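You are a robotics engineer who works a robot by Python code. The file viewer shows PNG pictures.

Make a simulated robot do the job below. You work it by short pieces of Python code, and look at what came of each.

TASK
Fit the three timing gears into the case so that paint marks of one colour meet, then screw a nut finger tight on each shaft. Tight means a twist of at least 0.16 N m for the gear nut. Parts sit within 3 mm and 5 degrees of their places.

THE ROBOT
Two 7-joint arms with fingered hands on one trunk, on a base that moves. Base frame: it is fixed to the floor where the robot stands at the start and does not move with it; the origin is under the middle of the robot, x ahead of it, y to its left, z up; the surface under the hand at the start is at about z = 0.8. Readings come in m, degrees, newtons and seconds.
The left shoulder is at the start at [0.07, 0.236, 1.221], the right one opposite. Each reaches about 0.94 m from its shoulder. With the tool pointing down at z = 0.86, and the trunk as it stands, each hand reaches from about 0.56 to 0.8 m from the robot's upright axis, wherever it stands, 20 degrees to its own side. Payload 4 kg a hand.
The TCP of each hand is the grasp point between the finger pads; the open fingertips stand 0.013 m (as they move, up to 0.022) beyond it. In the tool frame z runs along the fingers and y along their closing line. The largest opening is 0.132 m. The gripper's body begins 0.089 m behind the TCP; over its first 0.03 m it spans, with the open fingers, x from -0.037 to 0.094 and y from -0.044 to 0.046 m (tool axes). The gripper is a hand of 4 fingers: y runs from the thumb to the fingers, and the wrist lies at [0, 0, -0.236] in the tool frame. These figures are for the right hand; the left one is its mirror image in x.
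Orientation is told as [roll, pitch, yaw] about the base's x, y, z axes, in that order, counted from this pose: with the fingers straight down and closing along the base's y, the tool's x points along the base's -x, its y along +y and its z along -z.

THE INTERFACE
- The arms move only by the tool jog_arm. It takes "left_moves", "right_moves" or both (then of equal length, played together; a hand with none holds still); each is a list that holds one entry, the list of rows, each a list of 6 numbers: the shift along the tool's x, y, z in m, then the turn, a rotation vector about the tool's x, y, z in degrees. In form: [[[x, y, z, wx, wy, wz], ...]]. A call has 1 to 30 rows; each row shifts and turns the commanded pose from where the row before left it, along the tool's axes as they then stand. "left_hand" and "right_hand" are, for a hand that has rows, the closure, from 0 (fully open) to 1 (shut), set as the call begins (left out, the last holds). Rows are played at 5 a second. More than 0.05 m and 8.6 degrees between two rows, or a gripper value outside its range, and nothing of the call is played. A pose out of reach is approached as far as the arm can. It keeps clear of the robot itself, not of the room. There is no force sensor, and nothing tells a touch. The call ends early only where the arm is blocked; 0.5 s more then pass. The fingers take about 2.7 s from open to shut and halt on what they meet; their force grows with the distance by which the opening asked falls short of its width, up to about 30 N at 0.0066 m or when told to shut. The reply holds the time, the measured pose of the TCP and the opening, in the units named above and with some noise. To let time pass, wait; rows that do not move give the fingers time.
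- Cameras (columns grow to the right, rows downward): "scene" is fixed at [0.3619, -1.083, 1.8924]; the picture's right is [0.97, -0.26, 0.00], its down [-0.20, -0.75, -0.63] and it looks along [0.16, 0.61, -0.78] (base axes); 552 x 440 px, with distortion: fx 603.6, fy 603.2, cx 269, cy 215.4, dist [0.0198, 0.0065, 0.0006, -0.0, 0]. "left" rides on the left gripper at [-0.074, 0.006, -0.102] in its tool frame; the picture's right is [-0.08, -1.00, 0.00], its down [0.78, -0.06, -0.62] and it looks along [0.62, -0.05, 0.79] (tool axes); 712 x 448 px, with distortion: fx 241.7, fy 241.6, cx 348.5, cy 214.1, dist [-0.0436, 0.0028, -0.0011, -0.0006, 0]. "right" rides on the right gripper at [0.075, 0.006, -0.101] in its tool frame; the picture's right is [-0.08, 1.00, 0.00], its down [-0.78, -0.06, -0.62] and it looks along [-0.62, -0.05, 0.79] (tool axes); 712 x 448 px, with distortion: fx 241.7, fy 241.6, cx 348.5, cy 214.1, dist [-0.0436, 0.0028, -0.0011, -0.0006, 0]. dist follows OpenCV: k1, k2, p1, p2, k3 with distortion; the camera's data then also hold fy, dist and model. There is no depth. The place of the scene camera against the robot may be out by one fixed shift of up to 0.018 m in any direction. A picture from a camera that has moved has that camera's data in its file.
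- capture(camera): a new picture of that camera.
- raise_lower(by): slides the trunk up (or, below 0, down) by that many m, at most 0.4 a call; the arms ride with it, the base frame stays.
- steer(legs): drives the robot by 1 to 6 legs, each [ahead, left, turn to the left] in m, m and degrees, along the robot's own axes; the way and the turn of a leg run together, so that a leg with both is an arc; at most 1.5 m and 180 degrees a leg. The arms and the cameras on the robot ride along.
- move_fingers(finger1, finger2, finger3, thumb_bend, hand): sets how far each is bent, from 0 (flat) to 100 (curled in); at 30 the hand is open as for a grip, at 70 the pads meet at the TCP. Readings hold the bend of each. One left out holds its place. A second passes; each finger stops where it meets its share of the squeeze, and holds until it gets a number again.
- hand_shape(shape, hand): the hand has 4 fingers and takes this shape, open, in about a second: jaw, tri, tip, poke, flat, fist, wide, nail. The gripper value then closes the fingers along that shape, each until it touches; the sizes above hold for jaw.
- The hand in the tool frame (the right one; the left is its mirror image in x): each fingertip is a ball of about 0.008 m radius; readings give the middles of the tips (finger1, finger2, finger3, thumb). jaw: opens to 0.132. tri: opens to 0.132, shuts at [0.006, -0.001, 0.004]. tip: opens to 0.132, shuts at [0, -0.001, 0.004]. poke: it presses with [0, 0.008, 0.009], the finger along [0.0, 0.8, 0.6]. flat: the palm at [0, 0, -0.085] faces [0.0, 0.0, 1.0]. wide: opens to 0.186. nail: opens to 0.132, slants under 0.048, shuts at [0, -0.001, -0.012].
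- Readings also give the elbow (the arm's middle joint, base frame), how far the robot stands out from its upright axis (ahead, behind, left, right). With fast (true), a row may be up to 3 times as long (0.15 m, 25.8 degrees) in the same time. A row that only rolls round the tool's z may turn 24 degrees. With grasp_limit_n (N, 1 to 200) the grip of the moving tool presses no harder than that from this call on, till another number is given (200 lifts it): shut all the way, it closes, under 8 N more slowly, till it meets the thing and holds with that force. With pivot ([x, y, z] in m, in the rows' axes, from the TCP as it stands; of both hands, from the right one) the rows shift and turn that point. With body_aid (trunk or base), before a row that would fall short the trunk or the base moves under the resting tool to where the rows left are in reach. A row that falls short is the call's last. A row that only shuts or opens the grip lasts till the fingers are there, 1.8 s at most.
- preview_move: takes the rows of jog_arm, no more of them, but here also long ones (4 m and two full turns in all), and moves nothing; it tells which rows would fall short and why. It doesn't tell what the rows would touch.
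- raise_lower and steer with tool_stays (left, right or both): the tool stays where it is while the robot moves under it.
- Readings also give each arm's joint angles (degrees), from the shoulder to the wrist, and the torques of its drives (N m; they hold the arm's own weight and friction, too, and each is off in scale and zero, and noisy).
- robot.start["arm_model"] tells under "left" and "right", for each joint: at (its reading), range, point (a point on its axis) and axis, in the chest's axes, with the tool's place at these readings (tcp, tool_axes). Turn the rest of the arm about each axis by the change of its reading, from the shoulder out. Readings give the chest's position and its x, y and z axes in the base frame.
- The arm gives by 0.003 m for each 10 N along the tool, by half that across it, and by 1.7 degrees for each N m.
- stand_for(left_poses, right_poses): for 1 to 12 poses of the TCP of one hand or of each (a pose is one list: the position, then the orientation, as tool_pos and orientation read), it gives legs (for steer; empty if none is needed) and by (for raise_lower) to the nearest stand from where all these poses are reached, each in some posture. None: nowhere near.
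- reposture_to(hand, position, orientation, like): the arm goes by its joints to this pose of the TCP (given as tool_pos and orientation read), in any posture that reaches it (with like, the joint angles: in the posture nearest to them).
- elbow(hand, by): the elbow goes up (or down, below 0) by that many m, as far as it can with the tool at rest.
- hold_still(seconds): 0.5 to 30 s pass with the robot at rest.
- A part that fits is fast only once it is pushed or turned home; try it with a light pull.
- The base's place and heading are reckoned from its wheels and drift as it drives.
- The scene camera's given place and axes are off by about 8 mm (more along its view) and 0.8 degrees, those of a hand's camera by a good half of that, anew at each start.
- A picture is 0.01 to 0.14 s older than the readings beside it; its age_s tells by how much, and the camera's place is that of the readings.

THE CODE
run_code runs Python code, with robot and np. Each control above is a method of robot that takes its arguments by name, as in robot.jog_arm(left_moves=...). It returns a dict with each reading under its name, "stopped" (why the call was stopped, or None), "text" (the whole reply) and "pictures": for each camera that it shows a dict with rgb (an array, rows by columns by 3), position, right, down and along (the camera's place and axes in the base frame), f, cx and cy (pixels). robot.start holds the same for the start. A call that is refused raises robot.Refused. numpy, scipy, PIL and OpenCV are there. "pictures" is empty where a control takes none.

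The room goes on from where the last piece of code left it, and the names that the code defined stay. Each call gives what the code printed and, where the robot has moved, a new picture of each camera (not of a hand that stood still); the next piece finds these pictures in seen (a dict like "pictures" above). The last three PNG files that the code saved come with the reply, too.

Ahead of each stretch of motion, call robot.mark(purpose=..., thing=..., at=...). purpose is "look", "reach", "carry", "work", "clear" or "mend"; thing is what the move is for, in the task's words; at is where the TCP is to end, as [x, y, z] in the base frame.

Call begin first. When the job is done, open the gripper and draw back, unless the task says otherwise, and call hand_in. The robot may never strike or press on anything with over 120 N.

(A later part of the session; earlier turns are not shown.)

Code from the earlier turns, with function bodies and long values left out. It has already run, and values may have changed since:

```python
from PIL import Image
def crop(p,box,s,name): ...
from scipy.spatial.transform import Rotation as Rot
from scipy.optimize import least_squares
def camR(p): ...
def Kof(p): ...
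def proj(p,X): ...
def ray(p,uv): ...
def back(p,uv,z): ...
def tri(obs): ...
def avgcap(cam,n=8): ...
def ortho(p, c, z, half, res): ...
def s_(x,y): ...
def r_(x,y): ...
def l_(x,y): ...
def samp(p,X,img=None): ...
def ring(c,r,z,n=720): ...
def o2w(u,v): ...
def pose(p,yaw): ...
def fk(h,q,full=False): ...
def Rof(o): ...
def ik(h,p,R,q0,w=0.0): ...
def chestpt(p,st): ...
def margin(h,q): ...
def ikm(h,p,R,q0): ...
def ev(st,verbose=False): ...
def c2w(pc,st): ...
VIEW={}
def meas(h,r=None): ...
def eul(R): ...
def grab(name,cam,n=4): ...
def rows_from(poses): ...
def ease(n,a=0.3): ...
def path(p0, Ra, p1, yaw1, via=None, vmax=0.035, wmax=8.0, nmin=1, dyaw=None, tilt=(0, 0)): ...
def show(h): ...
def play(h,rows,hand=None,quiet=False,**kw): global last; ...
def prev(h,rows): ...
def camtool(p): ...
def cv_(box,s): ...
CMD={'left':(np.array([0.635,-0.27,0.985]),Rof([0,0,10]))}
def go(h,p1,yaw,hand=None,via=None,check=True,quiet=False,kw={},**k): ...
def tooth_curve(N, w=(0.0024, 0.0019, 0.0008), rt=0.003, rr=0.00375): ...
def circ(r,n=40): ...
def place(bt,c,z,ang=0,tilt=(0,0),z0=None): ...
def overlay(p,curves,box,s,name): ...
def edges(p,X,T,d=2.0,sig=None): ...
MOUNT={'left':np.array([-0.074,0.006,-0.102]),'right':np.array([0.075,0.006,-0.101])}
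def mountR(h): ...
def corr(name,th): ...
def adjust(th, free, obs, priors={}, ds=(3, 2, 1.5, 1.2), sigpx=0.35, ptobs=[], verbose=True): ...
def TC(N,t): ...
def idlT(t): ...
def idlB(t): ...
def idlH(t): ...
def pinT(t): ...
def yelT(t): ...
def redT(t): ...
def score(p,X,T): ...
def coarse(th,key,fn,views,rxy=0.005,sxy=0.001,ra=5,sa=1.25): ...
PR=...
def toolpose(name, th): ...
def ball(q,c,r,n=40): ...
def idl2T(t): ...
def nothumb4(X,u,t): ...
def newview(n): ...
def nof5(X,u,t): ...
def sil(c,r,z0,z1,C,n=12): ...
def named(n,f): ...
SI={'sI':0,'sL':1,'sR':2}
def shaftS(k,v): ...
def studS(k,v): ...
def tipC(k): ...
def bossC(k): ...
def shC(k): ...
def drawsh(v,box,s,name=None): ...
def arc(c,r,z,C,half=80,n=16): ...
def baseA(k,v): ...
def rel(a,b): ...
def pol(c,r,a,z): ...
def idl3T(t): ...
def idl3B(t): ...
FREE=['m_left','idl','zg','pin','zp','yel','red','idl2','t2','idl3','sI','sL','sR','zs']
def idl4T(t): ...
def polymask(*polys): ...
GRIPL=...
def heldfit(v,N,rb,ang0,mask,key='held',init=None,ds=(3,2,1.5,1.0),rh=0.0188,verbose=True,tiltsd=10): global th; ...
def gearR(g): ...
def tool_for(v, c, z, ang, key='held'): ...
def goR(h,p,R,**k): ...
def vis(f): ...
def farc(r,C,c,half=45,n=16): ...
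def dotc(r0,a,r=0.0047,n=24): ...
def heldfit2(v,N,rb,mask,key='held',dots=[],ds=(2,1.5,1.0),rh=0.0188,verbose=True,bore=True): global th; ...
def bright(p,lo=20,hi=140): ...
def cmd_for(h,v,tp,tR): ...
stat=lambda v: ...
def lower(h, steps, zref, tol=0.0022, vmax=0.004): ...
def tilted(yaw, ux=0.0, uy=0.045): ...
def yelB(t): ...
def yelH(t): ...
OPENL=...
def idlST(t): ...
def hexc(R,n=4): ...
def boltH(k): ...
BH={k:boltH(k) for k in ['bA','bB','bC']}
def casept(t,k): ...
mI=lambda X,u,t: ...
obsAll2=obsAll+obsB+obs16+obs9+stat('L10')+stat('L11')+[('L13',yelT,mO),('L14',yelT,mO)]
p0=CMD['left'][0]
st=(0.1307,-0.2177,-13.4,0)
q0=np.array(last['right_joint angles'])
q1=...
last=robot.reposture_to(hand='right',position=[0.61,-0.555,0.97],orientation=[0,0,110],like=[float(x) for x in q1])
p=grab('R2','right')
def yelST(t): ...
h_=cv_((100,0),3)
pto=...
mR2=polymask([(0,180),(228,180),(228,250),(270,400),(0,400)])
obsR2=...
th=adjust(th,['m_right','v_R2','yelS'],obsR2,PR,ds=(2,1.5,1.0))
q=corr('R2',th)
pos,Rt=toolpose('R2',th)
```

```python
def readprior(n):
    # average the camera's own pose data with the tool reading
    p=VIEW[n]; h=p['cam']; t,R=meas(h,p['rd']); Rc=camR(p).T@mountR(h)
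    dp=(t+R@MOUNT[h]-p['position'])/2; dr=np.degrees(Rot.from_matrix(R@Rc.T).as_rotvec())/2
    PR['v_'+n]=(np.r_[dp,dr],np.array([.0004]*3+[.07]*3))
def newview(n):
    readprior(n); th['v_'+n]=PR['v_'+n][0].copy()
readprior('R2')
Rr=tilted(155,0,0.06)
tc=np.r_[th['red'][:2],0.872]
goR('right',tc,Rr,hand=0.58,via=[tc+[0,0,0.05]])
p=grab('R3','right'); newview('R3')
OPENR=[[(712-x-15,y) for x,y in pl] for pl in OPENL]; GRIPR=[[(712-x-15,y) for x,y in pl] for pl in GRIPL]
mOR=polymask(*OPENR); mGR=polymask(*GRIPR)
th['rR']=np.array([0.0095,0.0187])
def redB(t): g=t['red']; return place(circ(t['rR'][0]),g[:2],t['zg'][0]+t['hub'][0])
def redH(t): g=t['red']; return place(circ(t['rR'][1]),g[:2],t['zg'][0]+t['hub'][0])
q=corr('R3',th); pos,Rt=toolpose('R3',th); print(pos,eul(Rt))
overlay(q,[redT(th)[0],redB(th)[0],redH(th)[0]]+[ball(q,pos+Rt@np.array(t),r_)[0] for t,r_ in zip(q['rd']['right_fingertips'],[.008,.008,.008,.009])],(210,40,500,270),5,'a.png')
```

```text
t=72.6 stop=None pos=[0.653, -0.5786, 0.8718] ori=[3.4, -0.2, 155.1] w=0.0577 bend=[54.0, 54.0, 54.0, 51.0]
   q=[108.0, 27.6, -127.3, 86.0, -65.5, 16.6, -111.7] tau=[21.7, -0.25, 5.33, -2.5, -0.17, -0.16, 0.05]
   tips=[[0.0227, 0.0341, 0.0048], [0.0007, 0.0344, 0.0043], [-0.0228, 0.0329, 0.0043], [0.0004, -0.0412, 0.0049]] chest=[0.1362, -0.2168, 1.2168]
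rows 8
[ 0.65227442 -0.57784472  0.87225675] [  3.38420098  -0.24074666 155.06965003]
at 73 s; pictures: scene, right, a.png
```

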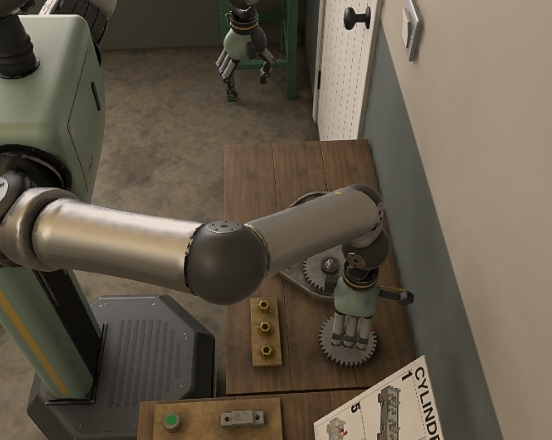

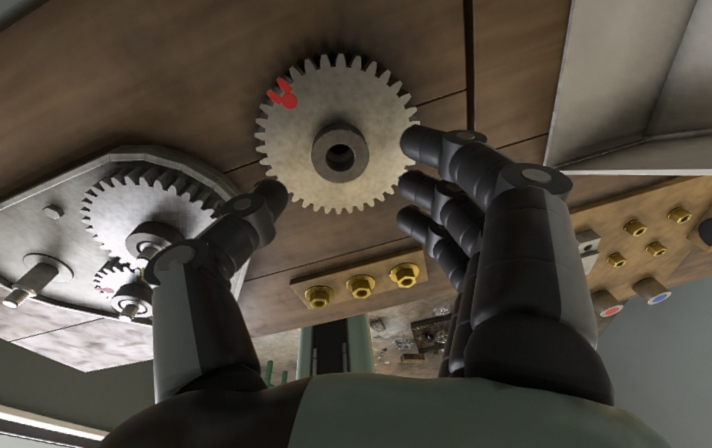

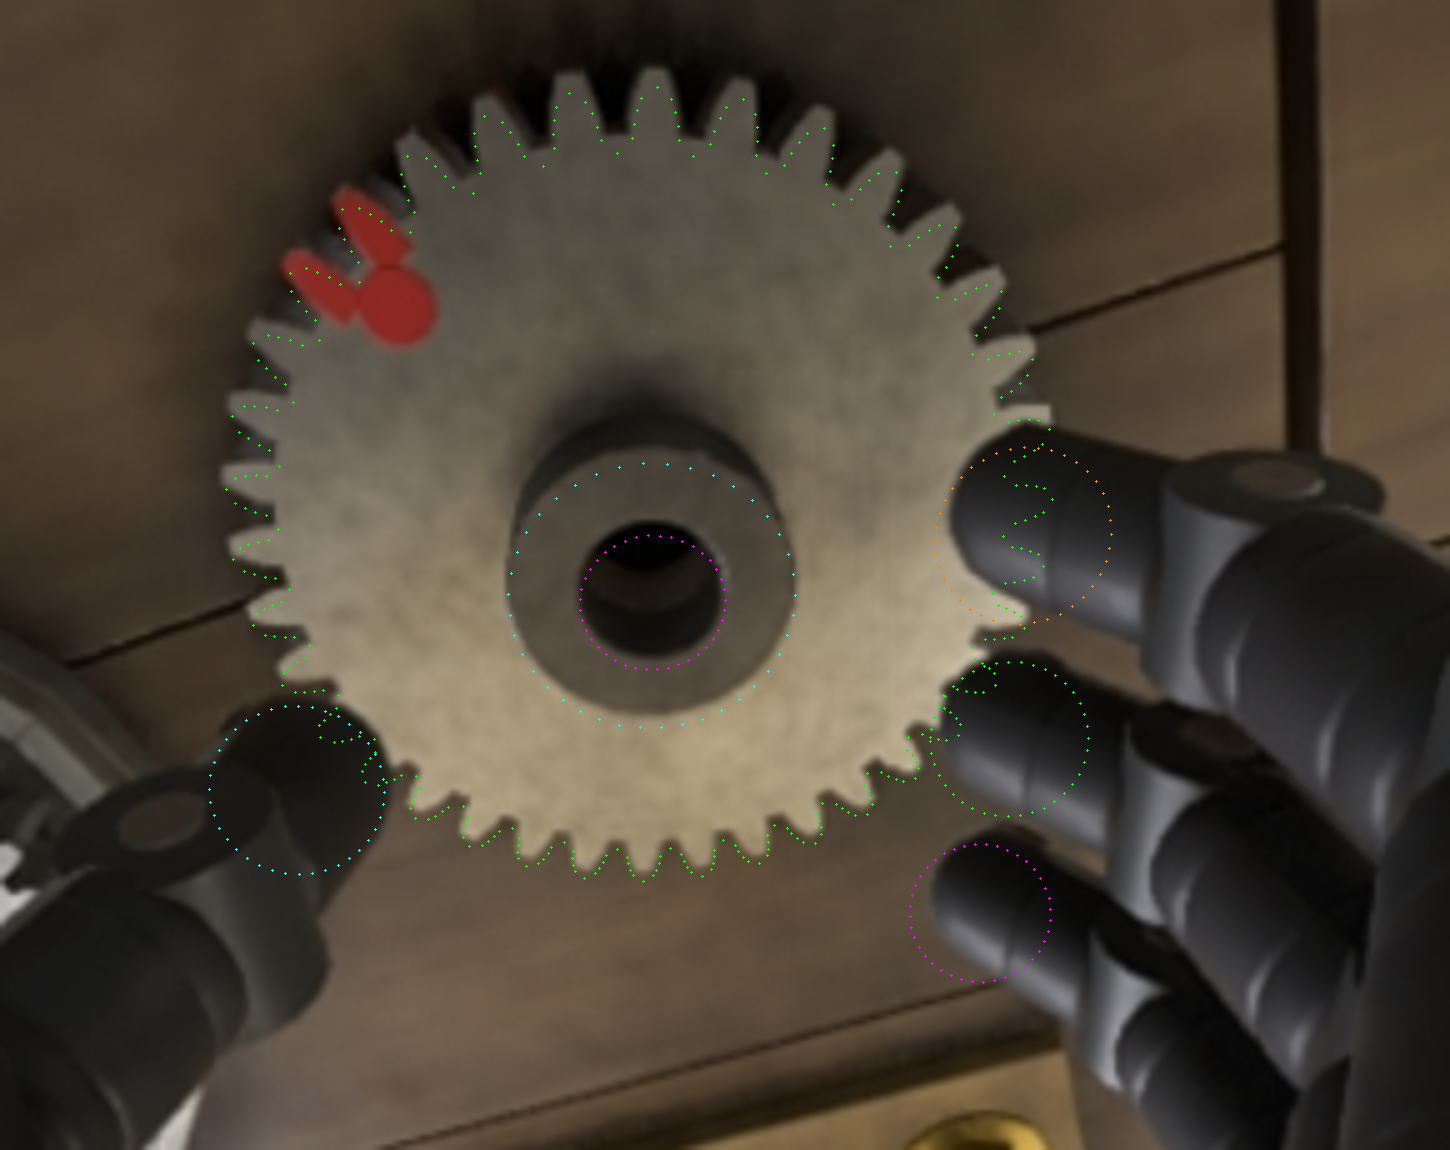

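```python
OPENR=[[(398,135),(412,120),(480,128),(580,180),(580,330),(440,300),(394,222)],[(150,255),(255,180),(275,178),(292,195),(280,235),(240,300),(150,330)]]; mOR=polymask(*OPENR)
obsR3=[('R3',redT,mOR),('R3',redB),('R3',redH),('R3',yelST,mOR),('R3',BH['bC']),('R3',shaftS('sL','R3')),('R3',baseA('sL','R3'))]
th=adjust(th,['v_R3'],obsR3[:3],{'v_R3':(0,np.array([.002]*3+[.1]*3))},ds=(4,3,2))
th=adjust(th,['v_R3'],obsR3,{'v_R3':(0,np.array([.002]*3+[.1]*3))},ds=(2,1.5,1))
LV=['L%d'%i for i in (1,2,3,4,5,7,9,10,11,13,14,16)]
for v in LV: readprior(v)
PR['m_right']=(0,np.array([.004]*3+[.4]*3))
ALLF=FREE+['bA','bB','bC','bz','idlS','yelS','m_right','rR']+['v_'+v for v in LV+['R2','R3']]
obsAll3=obsAll2+obsR2+obsR3
th=adjust(th,ALLF,obsAll3,PR,ds=(1.2,1.0),verbose=False)
for k in ALLF: print(k,th[k].round(4))
ims=[]
for v in ['R2','R3']:
    q=corr(v,th); pos,Rt=toolpose(v,th); print(pos,eul(Rt))
    ims.append(overlay(bright(q,10,160),[redT(th)[0]]+[ball(q,pos+Rt@np.array(t),r_)[0] for t,r_ in zip(q['rd']['right_fingertips'],[.008,.008,.008,.009])],(170,100,540,250),4,None))
Image.fromarray(np.vstack(ims)).save('a.png')
```

```text
R3:redT:282/0.10 R3:redB:40/0.23 R3:redH:40/0.12
v_R3 [-0.0009  0.     -0.0005  0.0165  0.0473 -0.036 ] +- [0.0002 0.0002 0.0002 0.0831 0.0804 0.0351]
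R3:redT:282/0.10 R3:redB:40/0.22 R3:redH:40/0.11 R3:yelST:200/0.11 R3:bC:22/0.34 R3:sLS:24/0.12 R3:sLa:16/0.19
v_R3 [-0.0009  0.     -0.0004  0.0055  0.0407 -0.0308] +- [0.0002 0.0001 0.0001 0.036  0.0656 0.0161]
m_left [ 0.0035 -0.0008  0.0045  0.066  -0.0127  0.1564]
idl [ 0.5985 -0.0724 26.9768]
zg [0.8152]
pin [ 0.5674 -0.3184 -1.6067]
zp [0.8269]
yel [ 0.7481 -0.1113 98.3584]
red [ 0.6534 -0.5766 18.373 ]
idl2 [ 0.5966 -0.1348 25.982 ]
t2 [ 0.8148  0.0839 -0.0954]
idl3 [ 0.5973 -0.1341 26.7599]
sI [ 0.6321 -0.332 ]
sL [ 0.6994 -0.2674]
sR [ 0.6685 -0.4171]
zs [0.8129 0.8408 0.8511]
bA [ 0.6103 -0.2678 17.9408]
bB [ 0.587  -0.3818 19.0902]
bC [ 0.73   -0.3519 19.4119]
bz [0.8158 0.0061]
idlS [  0.6321  -0.3319 168.067 ]
yelS [  0.6684  -0.4176 118.347 ]
m_right [-0.0062 -0.0004 -0.0021 -0.6258 -0.0219  0.0795]
rR [0.0096 0.0187]
v_L1 [ 0.0002 -0.      0.0003 -0.107   0.0042  0.013 ]
v_L2 [-0.0002  0.0002  0.0009  0.0878  0.0015 -0.0737]
v_L3 [ 0.0003  0.0007 -0.0001  0.0035  0.0426  0.0493]
v_L4 [-0.0005  0.0006  0.0001  0.0272  0.0032  0.0598]
v_L5 [-0.      0.0009  0.0001  0.0211 -0.0066 -0.0314]
v_L7 [ 0.0001  0.0002  0.     -0.0017  0.0287 -0.0522]
v_L9 [ 0.0003  0.0008  0.0002 -0.011  -0.0117 -0.0106]
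v_L10 [-0.0001 -0.      0.0004  0.0016 -0.0241 -0.0137]
v_L11 [ 0.0006  0.0001 -0.0008 -0.0346  0.047   0.0537]
v_L13 [-0.      0.     -0.0002  0.0529  0.014   0.0198]
v_L14 [-0.0001  0.001   0.0002  0.016  -0.0563 -0.0322]
v_L16 [ 0.0009  0.0008  0.0002 -0.1204  0.0473 -0.0416]
v_R2 [-0.0002 -0.0007 -0.0005 -0.0822 -0.0597  0.0146]
v_R3 [ 0.0003 -0.0005 -0.0007 -0.0091 -0.0127  0.0125]
[ 0.60966873 -0.55497373  0.97011995] [  0.09198762  -0.14633343 110.11329679]
[ 0.6518834  -0.57763234  0.87195765] [  3.37129742  -0.26610644 155.05177798]
at 73 s; pictures: a.png
```

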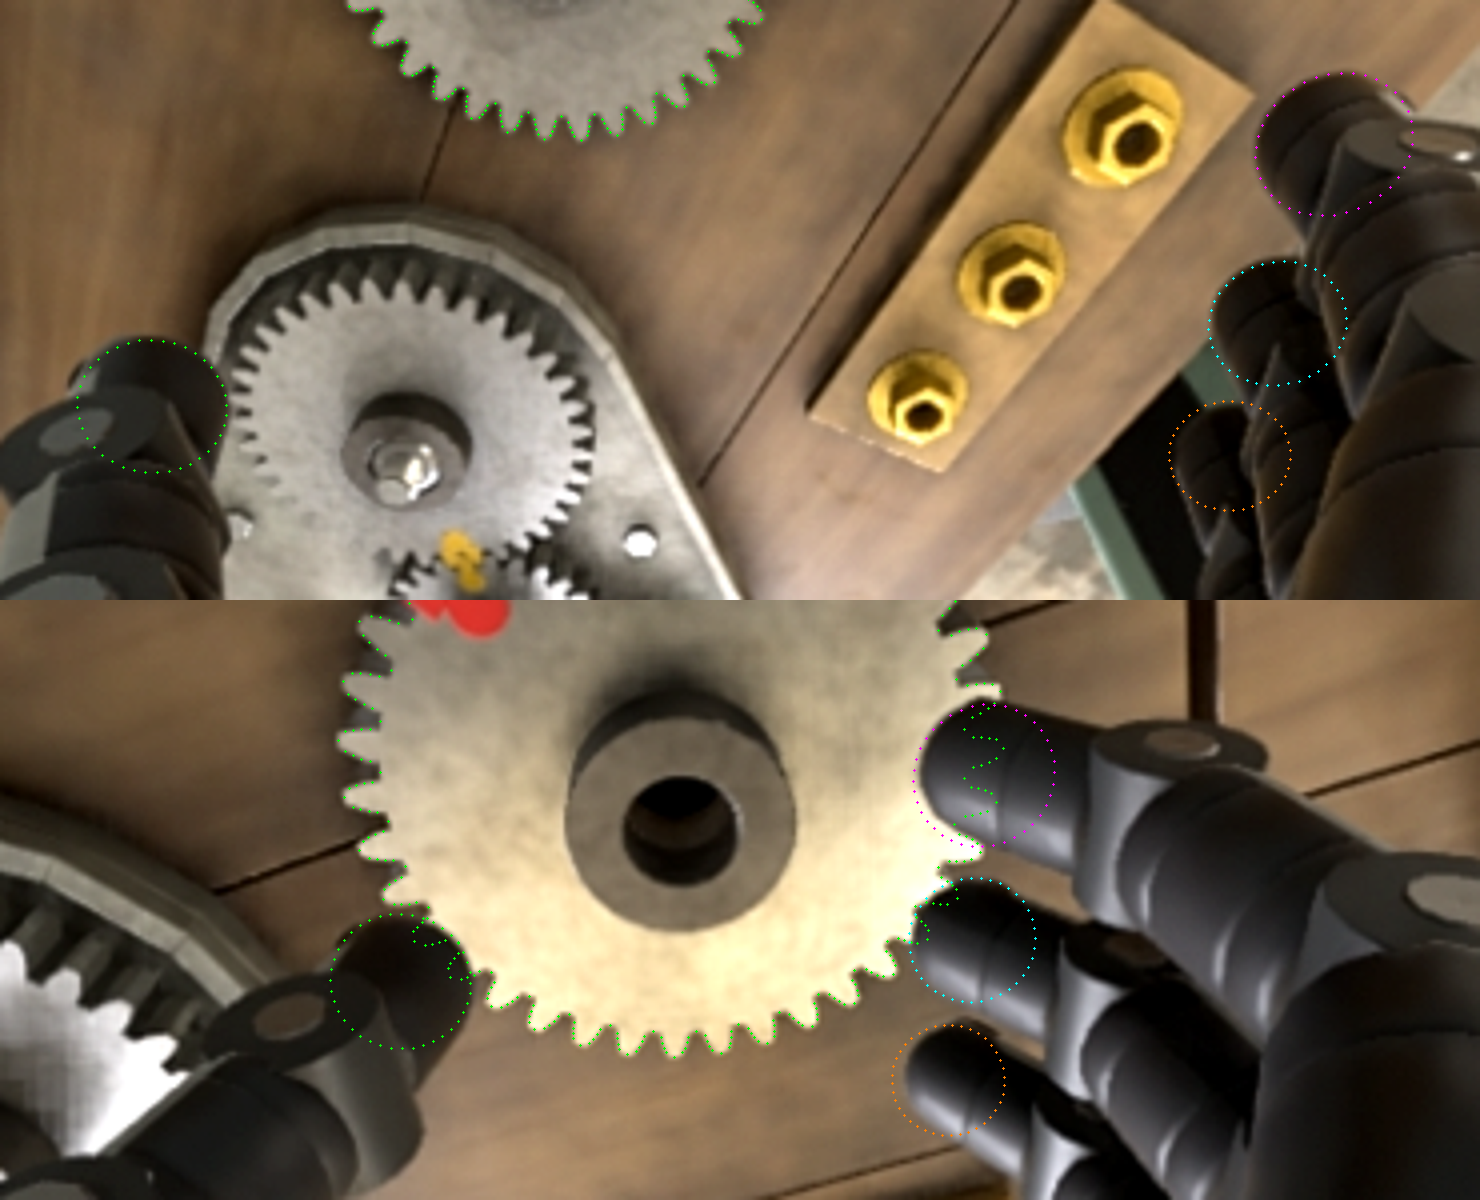

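```python
s=least_squares(lambda c:np.concatenate([casept({'case':c},k)-th[k][:2] for k in ['sI','pin','sL','sR']])*1000,th['case']); th['case']=s.x
for k in SI: th[k]=(casept(th,k)+th[k])/2
tp=np.r_[th['red'][:2],0.8291]+Rr@[0,0.0003,0]
cp,cR=cmd_for('right','R3',tp,Rr)
goR('right',cp,cR,vmax=0.014,nmin=5)
p=grab('R4','right'); newview('R4')
th=adjust(th,['v_R4'],[('R4',redT,mOR),('R4',redB),('R4',redH)],PR,ds=(3,2,1.5,1.0))
pos,Rt=toolpose('R4',th); ft=Rt.T@(np.r_[th['red'][:2],th['zg'][0]]-pos); print(pos,ft)
overlay(corr('R4',th),[redT(th)[0],redB(th)[0],redH(th)[0]],(210,50,480,270),4,'a.png')
X=pol(th['red'],0.0445,13.3,0.815); u=proj(corr('R4',th),X)[0].round().astype(int); col=p['rgb'][u[1],u[0]].astype(int); print(col)
if col[0]-col[2]>50 and np.abs(th['v_R4'][:3]).max()<0.002 and np.abs(ft[:2]).max()<0.002:
    play('right',[[0]*6]*4,hand=1.0)
    robot.mark(purpose='carry',thing='timing gear with the red mark',at=[0.699,-0.267,0.842])
    goR('right',CMD['right'][0]+[0,0,0.022],CMD['right'][1],vmax=0.007)
    p=grab('R5','right'); newview('R5'); crop(p,(210,50,480,270),4,'b.png')
```

```text
t=73.9 stop=None pos=[0.6557, -0.5747, 0.8303] ori=[3.3, 0.2, 154.9] w=0.0554 bend=[54.0, 54.0, 54.0, 53.0]
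   q=[101.6, 27.6, -124.8, 83.4, -64.8, 11.8, -112.8] tau=[20.81, 0.36, 5.25, -2.04, -0.12, -0.27, -0.01]
   tips=[[0.023, 0.0353, 0.0048], [0.0002, 0.035, 0.0054], [-0.023, 0.035, 0.0042], [0.0004, -0.0367, 0.0047]] chest=[0.1363, -0.2168, 1.2173]
rows 5
R4:redT:236/0.11 R4:redB:38/0.27 R4:redH:40/0.29
v_R4 [-0.001  -0.0004 -0.0007 -0.028   0.106  -0.0057] +- [0.0001 0.0001 0.0001 0.0574 0.0548 0.03  ]
[ 0.65327238 -0.57551094  0.83058537] [0.00050448 0.0000074  0.01543904]
[114  33  29]
t=76.0 stop=None pos=[0.6539, -0.5751, 0.8293] ori=[3.3, 0.3, 154.9] w=0.0247 bend=[68.0, 58.0, 68.0, 59.0]
   q=[101.6, 27.7, -124.8, 83.5, -64.7, 11.8, -112.8] tau=[20.9, -0.25, 4.77, -1.83, -0.11, 0.07, 0.0]
   tips=[[0.0226, 0.0106, 0.0057], [-0.0001, 0.0269, 0.0046], [-0.0229, 0.01, 0.0054], [0.0007, -0.0277, 0.0042]] chest=[0.136, -0.2167, 1.2172]
t=77.4 stop=None pos=[0.654, -0.5757, 0.851] ori=[3.5, 0.1, 154.9] w=0.018 bend=[72.0, 61.0, 69.0, 62.0]
   q=[103.9, 28.2, -124.1, 84.6, -66.8, 13.0, -112.7] tau=[26.43, -1.17, 7.75, -2.88, -0.34, -0.19, 0.07]
   tips=[[0.0228, 0.0039, 0.0036], [0.0001, 0.0232, 0.005], [-0.0229, 0.01, 0.0054], [0.0001, -0.0183, 0.0012]] chest=[0.1367, -0.2189, 1.2194]
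rows 5
at 77 s; pictures: scene, right, a.png, b.png
```

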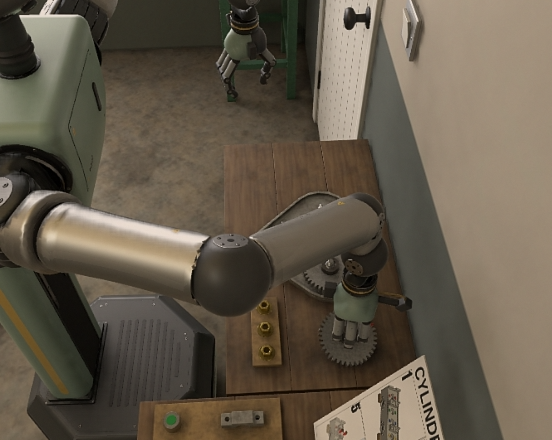

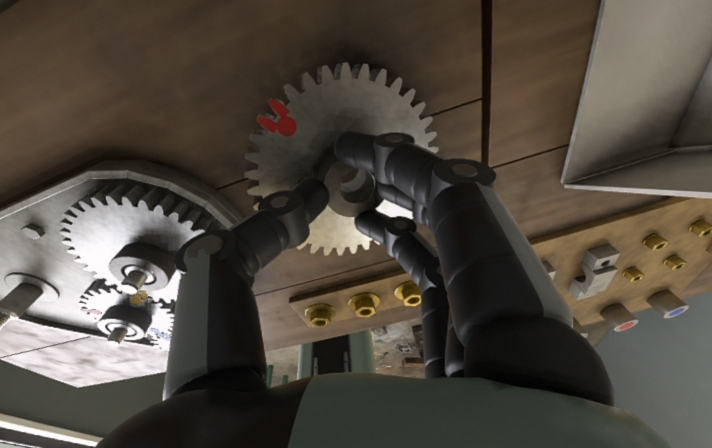

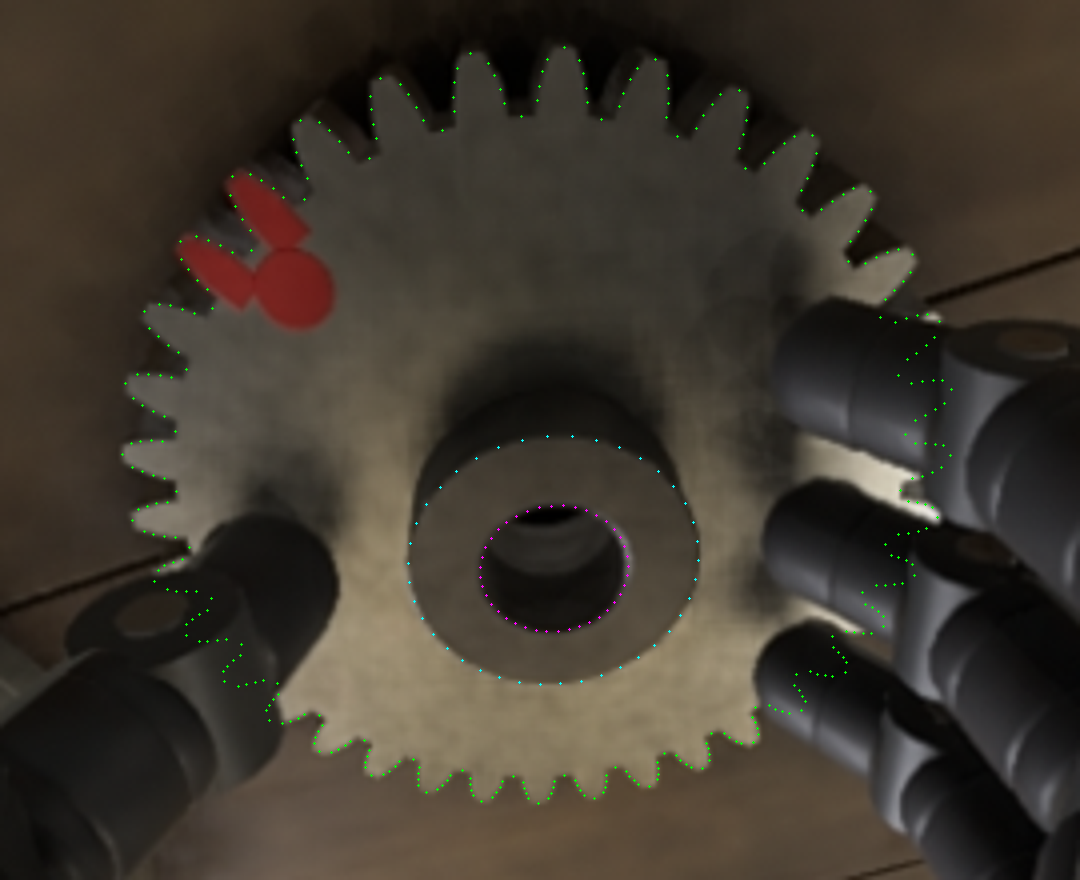

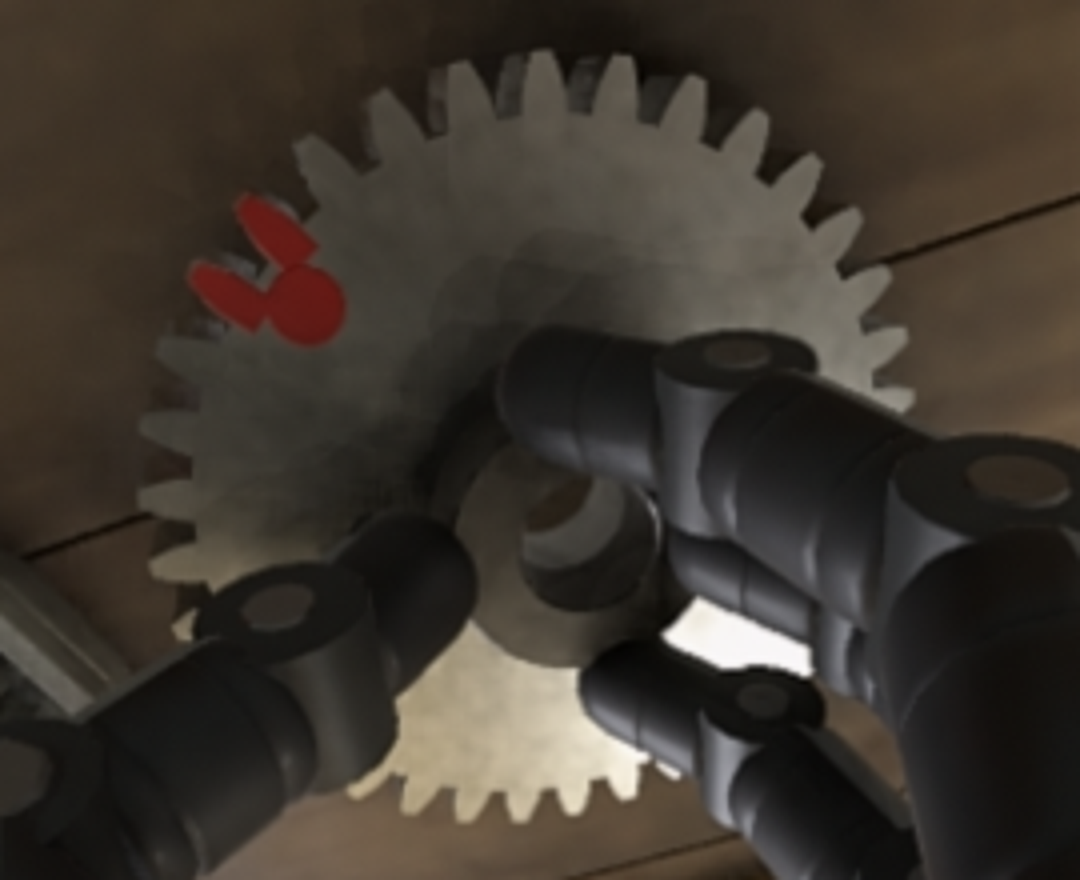

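```python
GRIPR=[[(332,142),(340,128),(400,128),(500,165),(560,330),(420,300),(352,225),(355,208),(376,205),(372,175),(338,165)],[(150,260),(255,195),(300,176),(322,176),(332,195),(315,245),(250,300),(150,330)]]; mGR=polymask(*GRIPR)
th=adjust(th,['v_R5'],[('R5',yelST,polymask([(170,230),(260,190),(300,300),(160,400)])),('R5',BH['bC']),('R5',baseA('sL','R5'))],PR,ds=(2.5,1.5,1))
i_=cv_((210,50),4); pos,Rt=toolpose('R5',th)
th['held']=np.r_[pos+Rt@[0,0,0.016],18.3,0,0]
def gp(r,a,dz=0): return lambda t:place((np.array([r*np.exp(1j*np.radians(a))]),np.array([1+0j])),t['held'][:2],t['held'][2]+dz,t['held'][3],t['held'][4:],t['held'][2])[0]
pto=[('R5',gp(0.0442,-5),i_(305,305),0.5),('R5',gp(0.057,0),i_(190,265),0.5),('R5',gp(0.057,-10),i_(240,197),0.5),('R5',gp(0.057,-50),i_(542,50),0.5),('R5',gp(0.057,-90),i_(818,156),0.5),('R5',gp(0.057,-120),i_(905,331),0.5),('R5',gp(0.057,40),i_(150,570),0.7),('R5',gp(0,0,0.014),i_(590,543),1)]
th=adjust(th,['held'],[],{},ds=(1,),ptobs=pto)
cs=heldfit2('R5',36,0.0096,mGR,dots=[(0.0442,-5)],bore=0,ds=(3,2,1.5,1))
overlay(corr('R5',th),cs,(210,50,480,270),4,'a.png')
```

```text
R5:yelST:210/0.13 R5:bC:23/0.30 R5:sLa:15/0.10
v_R5 [ 0.0001  0.0008 -0.0008 -0.0154 -0.0408 -0.0766] +- [0.0002 0.0002 0.0002 0.0416 0.0562 0.0373]

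held [ 0.652  -0.5802  0.8314 21.6727 13.7368  0.2774] +- [0.0001 0.0002 0.0006 0.1776 0.6335 0.9651]
R5:T:209/0.11 R5:B:25/0.48 R5:H:9/0.32 R5:D:23/0.15
held [ 0.6518 -0.5801  0.8316 21.7163 13.5324  0.4788] +- [0.0001 0.     0.0001 0.0498 0.1459 0.1483]
face in tool [-0.0005  0.002   0.0197] up in tool [ 0.1092  0.2671 -0.9575] tilt deg 13.54 ang-yaw -133.21
at 77 s; pictures: a.png
```

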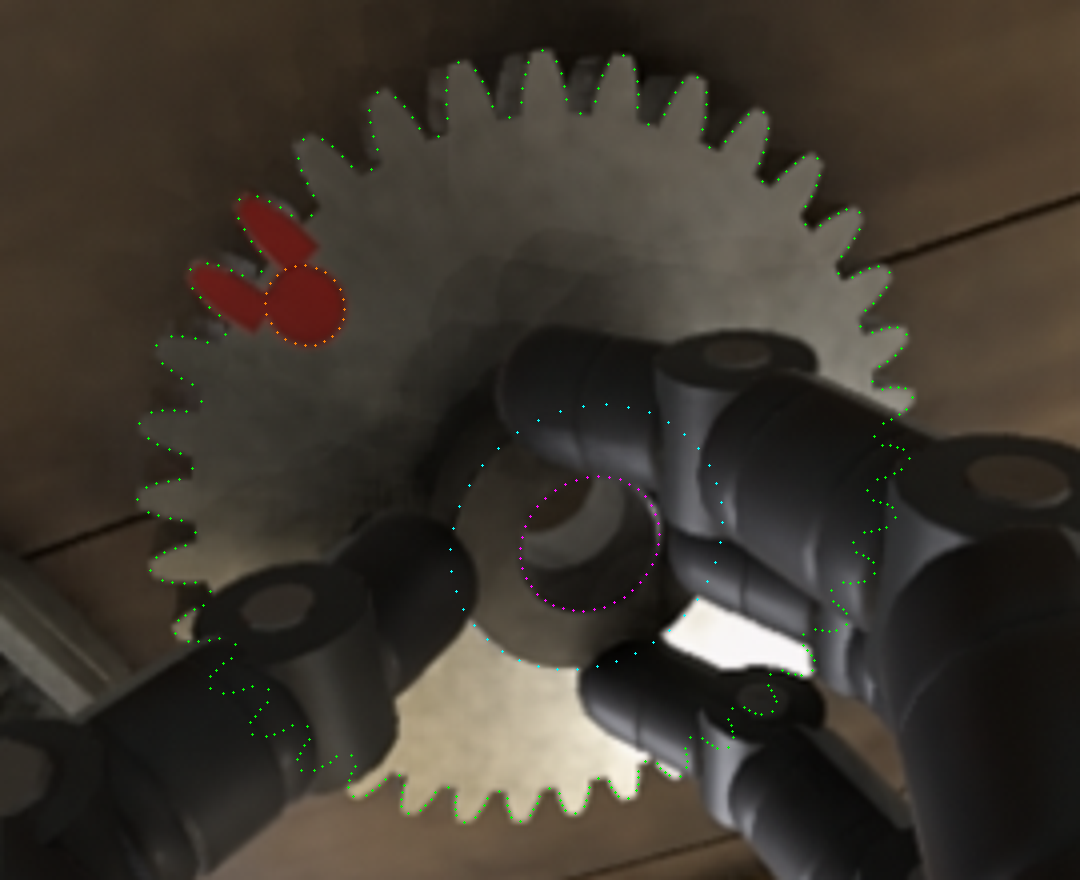

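```python
robot.mark(purpose='mend',thing='timing gear with the red mark',at=[0.653,-0.578,0.828])
goR('right',CMD['right'][0]+[0,0,-0.0165],CMD['right'][1],vmax=0.005)
play('right',[[0]*6],hand=0.6)
p=grab('R6','right'); newview('R6')
th=adjust(th,['v_R6'],[('R6',yelST,polymask([(150,230),(260,190),(300,300),(140,400)])),('R6',BH['bC'])],PR,ds=(2.5,1.5,1))
th['red2']=th['red'].copy()
def red2T(t): g=t['red2']; return place(TC(36,t),g[:2],t['zg'][0],g[2])
def red2B(t): g=t['red2']; return place(circ(t['rR'][0]),g[:2],t['zg'][0]+t['hub'][0])
coarse(th,'red2',red2T,['R6'],0.006,0.001,5,1.25)
th=adjust(th,['red2'],[('R6',red2T,mOR),('R6',red2B)],PR,ds=(2,1.5,1))
overlay(corr('R6',th),[red2T(th)[0],red2B(th)[0],dotc and place(dotc(0.0442,-5),th['red2'],0.815,th['red2'][2])[0]],(210,50,480,270),4,'a.png')
print(toolpose('R6',th)[0])
```

```text
t=78.9 stop=None pos=[0.6554, -0.575, 0.8374] ori=[3.5, 0.4, 155.0] w=0.0046 bend=[75.0, 69.0, 75.0, 71.0]
   q=[102.2, 27.6, -124.4, 83.4, -65.6, 12.1, -112.8] tau=[19.14, -0.06, 3.85, -1.55, -0.46, 0.03, 0.0]
   tips=[[0.0233, -0.0039, 0.0019], [0.0002, 0.0119, 0.0019], [-0.0229, -0.0043, 0.0027], [0.0, -0.004, -0.0025]] chest=[0.1359, -0.2161, 1.2174]
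rows 5
t=80.2 stop=None pos=[0.654, -0.575, 0.836] ori=[3.5, 0.2, 154.9] w=0.0556 bend=[54.0, 54.0, 54.0, 53.0]
   q=[102.0, 27.7, -124.4, 83.6, -65.5, 12.0, -112.8] tau=[21.29, -0.85, 5.28, -2.31, -0.21, 0.08, -0.03]
   tips=[[0.0226, 0.034, 0.0049], [0.0005, 0.0352, 0.0042], [-0.0236, 0.0341, 0.0046], [-0.0003, -0.0382, 0.0032]] chest=[0.1353, -0.2174, 1.2187]
R6:yelST:184/0.16 R6:bC:16/0.30
v_R6 [-0.0004 -0.0008  0.     -0.0473 -0.0308  0.0093] +- [0.0002 0.0002 0.0003 0.0479 0.0585 0.0451]
red2 (np.float64(3.3504397236203753), array([ 0.65437994, -0.5775674 , 22.1229821 ]))
R6:red2T:238/0.11 R6:red2B:39/0.21
red2 [ 0.6542 -0.5777 22.7551] +- [0.     0.     0.0332]
[ 0.65306388 -0.57530019  0.83543389]
at 80 s; pictures: scene, right, a.png
```

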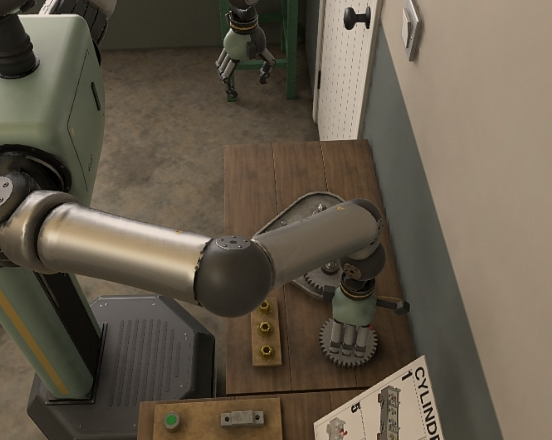

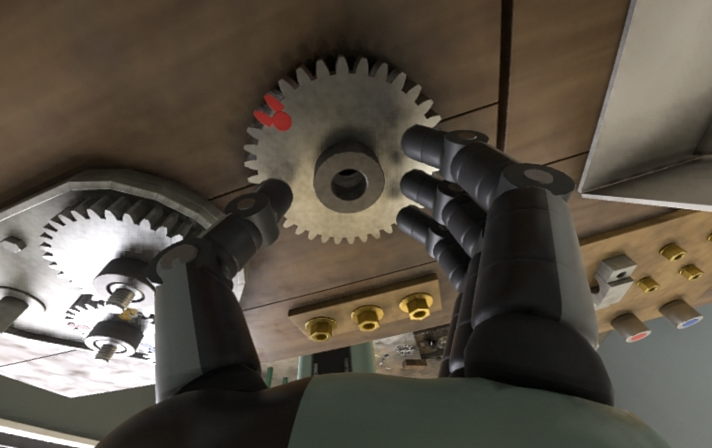

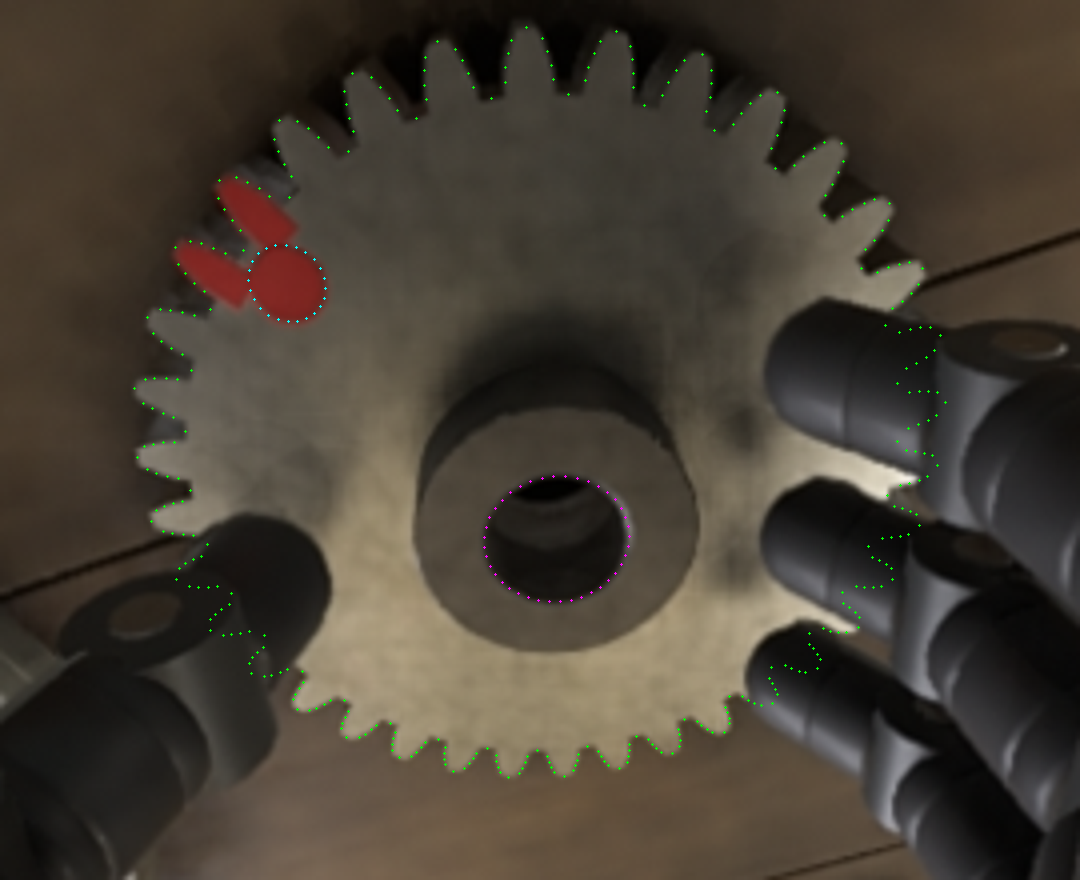

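```python
Rr=tilted(155,0,0.02)
tp=np.r_[th['red2'][:2],0.8270]+Rr@[0,0.0003,0]
cp,cR=cmd_for('right','R6',tp,Rr)
goR('right',cp,cR,vmax=0.004)
p=grab('R7','right'); newview('R7')
th=adjust(th,['v_R7'],[('R7',red2T,mOR),('R7',red2B)],PR,ds=(3,2,1.5,1.0))
pos,Rt=toolpose('R7',th); ft=Rt.T@(np.r_[th['red2'][:2],th['zg'][0]]-pos); print(pos,ft,Rt.T@[0,0,1])
play('right',[[0]*6]*4,hand=1.0)
p=grab('R8','right'); newview('R8'); crop(p,(210,50,480,270),4,'b.png')
```

```text
t=81.2 stop=None pos=[0.6551, -0.5776, 0.8282] ori=[0.8, 0.0, 155.1] w=0.0536 bend=[54.0, 54.0, 54.0, 54.0]
   q=[101.1, 29.7, -124.1, 83.3, -63.2, 12.3, -114.5] tau=[19.26, 0.15, 4.39, -1.58, -0.17, -0.46, 0.07]
   tips=[[0.0231, 0.0354, 0.0051], [0.0005, 0.0352, 0.0042], [-0.0236, 0.0341, 0.0046], [0.0002, -0.0358, 0.0031]] chest=[0.1352, -0.2172, 1.2188]
rows 3
R7:red2T:233/0.11 R7:red2B:40/0.20
v_R7 [-0.0001 -0.0008 -0.0001 -0.0531 -0.0659  0.0386] +- [0.0001 0.0001 0.0001 0.0579 0.0545 0.0299]
[ 0.65484994 -0.57813924  0.82854876] [-0.00078625 -0.000307    0.01337168] [-0.00071206  0.01424617 -0.99989826]
t=82.7 stop=None pos=[0.6561, -0.578, 0.8299] ori=[0.7, 0.0, 154.9] w=0.0295 bend=[64.0, 59.0, 65.0, 60.0]
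   q=[101.1, 29.7, -124.1, 83.4, -63.1, 12.3, -114.4] tau=[19.1, 0.24, 3.67, -1.81, -0.54, -0.29, 0.07]
   tips=[[0.023, 0.0195, 0.0047], [0.0, 0.026, 0.0062], [-0.0227, 0.0159, 0.0048], [-0.0003, -0.0276, 0.0041]] chest=[0.1352, -0.217, 1.2187]
at 83 s; pictures: scene, right, b.png
```

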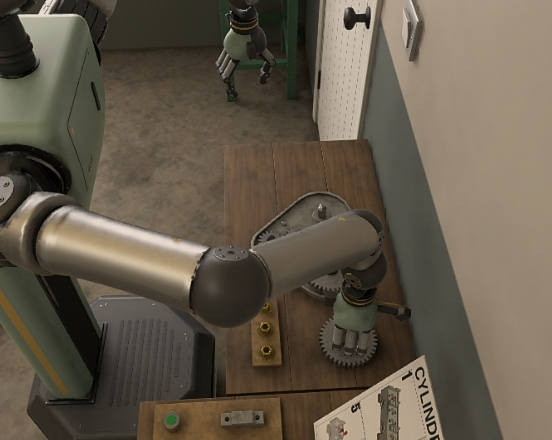

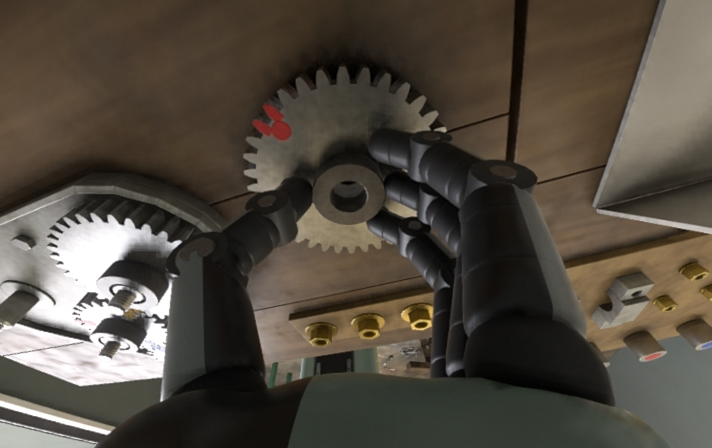

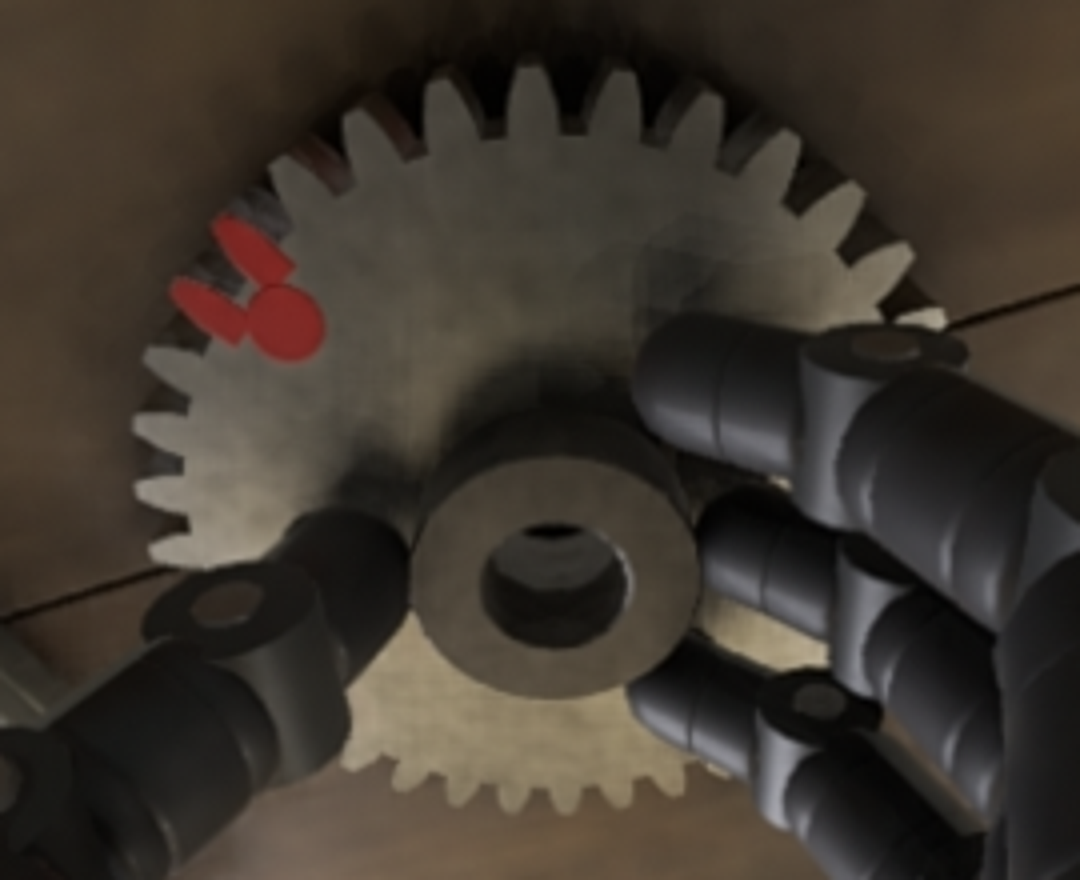

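```python
last=robot.hold_still(seconds=0.8); show('right')
robot.mark(purpose='carry',thing='timing gear with the red mark',at=[0.699,-0.267,0.842])
goR('right',CMD['right'][0]+[0,0,0.02],CMD['right'][1],vmax=0.005)
p=grab('R9','right'); newview('R9')
th=adjust(th,['v_R9'],[('R9',yelST,polymask([(150,230),(260,190),(300,300),(140,400)])),('R9',BH['bC'])],PR,ds=(2.5,1.5,1))
cs=heldfit('R9',36,0.0096,22.7,mGR,init=(np.array([0,0.0005,0.0150]),(0,0)),ds=(4,3,2,1.5,1))
overlay(corr('R9',th),cs,(210,50,480,270),4,'a.png')
```

```text
t=83.5 stop=None pos=[0.6559, -0.5781, 0.83] ori=[0.7, 0.0, 154.9] w=0.0248 bend=[69.0, 59.0, 65.0, 60.0]
   q=[101.1, 29.7, -124.1, 83.4, -63.1, 12.3, -114.4] tau=[18.76, 0.09, 3.8, -1.95, -0.46, -0.34, -0.04]
   tips=[[0.0231, 0.0088, 0.0052], [0.0, 0.026, 0.0062], [-0.0236, 0.0159, 0.0063], [-0.0003, -0.0276, 0.0041]] chest=[0.1352, -0.217, 1.2187]
t=85.0 stop=None pos=[0.6544, -0.5791, 0.847] ori=[1.1, -0.1, 155.0] w=0.0216 bend=[74.0, 58.0, 67.0, 62.0]
   q=[103.1, 30.2, -123.5, 84.7, -65.1, 13.1, -114.0] tau=[26.91, -0.84, 7.77, -2.97, -0.25, 0.04, -0.04]
   tips=[[0.0232, 0.0001, 0.0018], [-0.0006, 0.0276, 0.0058], [-0.023, 0.0134, 0.0055], [0.0005, -0.0209, 0.0016]] chest=[0.1366, -0.2187, 1.2176]
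rows 6
R9:yelST:182/0.12 R9:bC:22/0.46
v_R9 [-0.0008 -0.0001 -0.0004 -0.0765 -0.0392  0.0572] +- [0.0002 0.0002 0.0003 0.0475 0.0599 0.0452]
R9:T:124/0.33 R9:B:18/0.42 R9:H:4/0.62
held [ 0.6541 -0.5816  0.833  22.2207  1.4586 -4.713 ] +- [0.0001 0.0001 0.0003 0.1042 0.2555 0.3335]
face in tool [0.0007 0.0017 0.014 ] up in tool [-0.0659  0.0769 -0.9949] tilt deg 4.93 ang-yaw -132.7
at 85 s; pictures: scene, right, a.png
```

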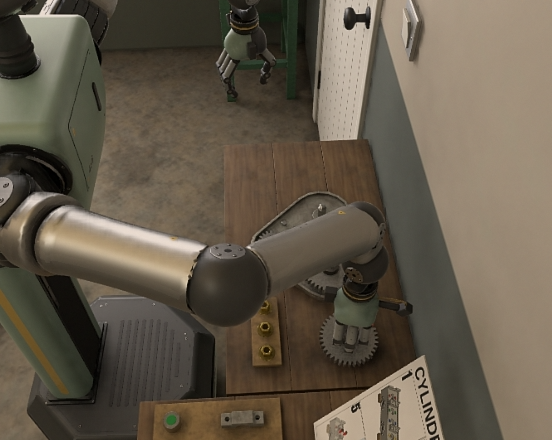

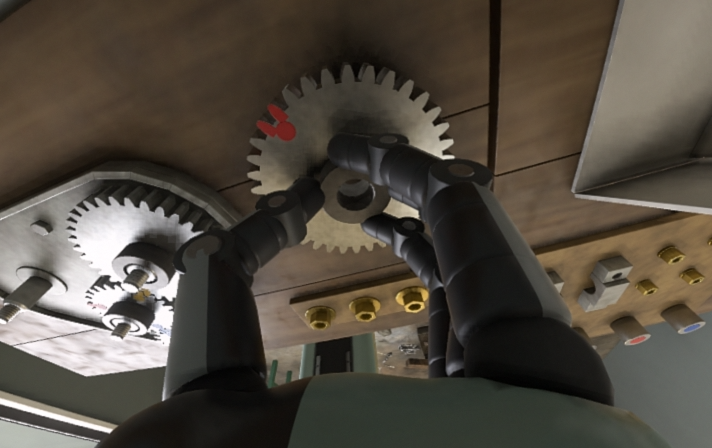

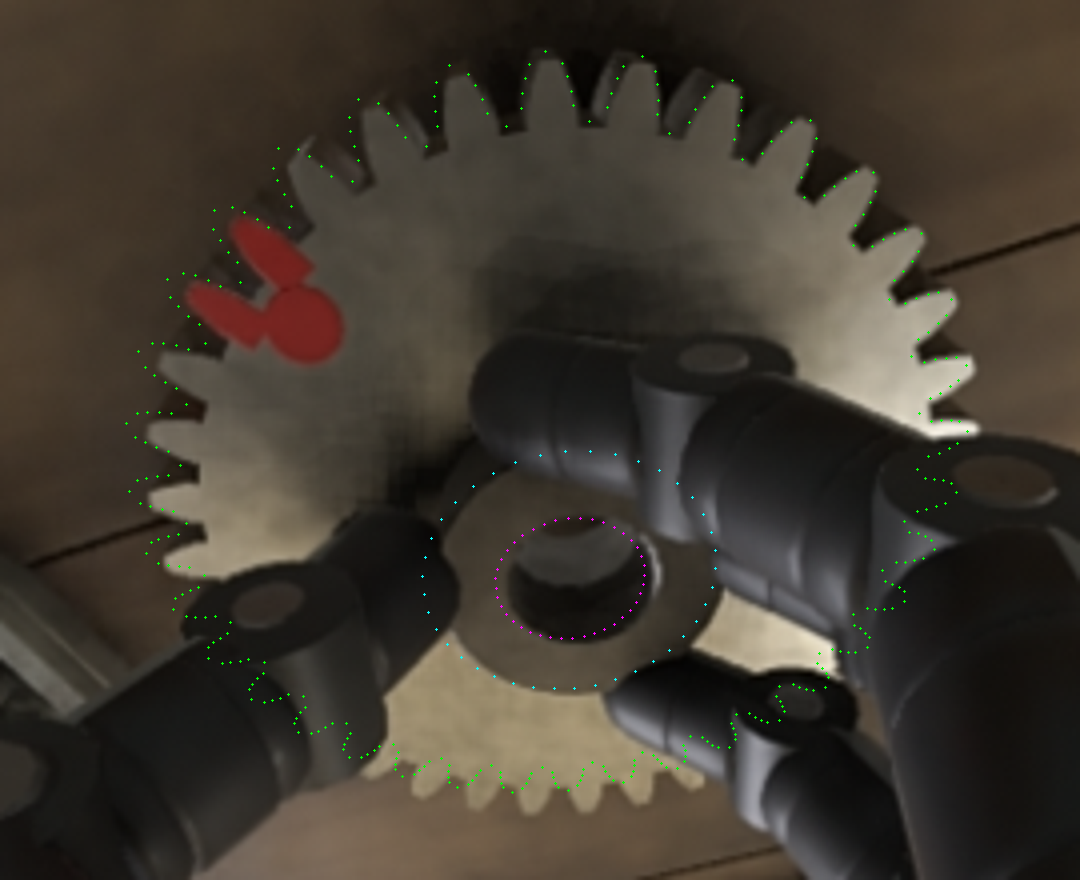

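```python
GRIPR=[[(325,145),(335,128),(400,128),(500,165),(560,330),(420,300),(358,228),(365,212),(392,208),(388,185),(335,168)],[(150,260),(255,195),(295,175),(318,175),(328,198),(312,245),(250,300),(150,330)]]; mGR=polymask(*GRIPR)
pto=[('R9',gp(0.0442,-5),i_(304,324),0.5),('R9',gp(0.057,0),i_(188,287),0.5),('R9',gp(0.057,-10),i_(235,219),0.5),('R9',gp(0.057,-50),i_(547,58),0.5),('R9',gp(0.057,-90),i_(872,170),0.5),('R9',gp(0.057,-120),i_(975,365),0.5),('R9',gp(0.057,40),i_(165,566),0.7),('R9',gp(0,0,0.014),i_(582,578),1)]
th=adjust(th,['held'],[],{},ds=(1,),ptobs=pto)
cs=heldfit2('R9',36,0.0096,mGR,dots=[(0.0442,-5)],bore=2,ds=(2,1.5,1))
overlay(corr('R9',th),cs,(210,50,480,270),4,'a.png')
def tips_vs_gear(v):
    pos,Rt=toolpose(v,th); g=th['held']; Rg=gearR(g); h=VIEW[v]['cam']
    for t in VIEW[v]['rd'][h+'_fingertips']:
        l=Rg.T@(pos+Rt@np.array(t)-g[:3]); print('  r',round(np.hypot(l[0],l[1]),4),'h',round(l[2],4))
tips_vs_gear('R9')
```

```text
held [ 0.6521 -0.5827  0.8335 23.6558  3.0437  0.9526] +- [0.0001 0.0001 0.0005 0.1608 0.5636 0.9526]
R9:T:209/0.11 R9:B:37/0.38 R9:H:12/0.24 R9:D:23/0.24 R9:M:16/0.07
held [ 0.6521 -0.5825  0.8328 23.4547  2.7184 -0.6106] +- [0.     0.     0.0001 0.046  0.1334 0.1255]
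face in tool [-0.0008  0.0034  0.0142] up in tool [ 0.0082  0.0666 -0.9977] tilt deg 2.79 ang-yaw -131.47
  r 0.0242 h 0.0124
  r 0.0236 h 0.01
  r 0.0242 h 0.0092
  r 0.0251 h 0.011
at 85 s; pictures: a.png
```

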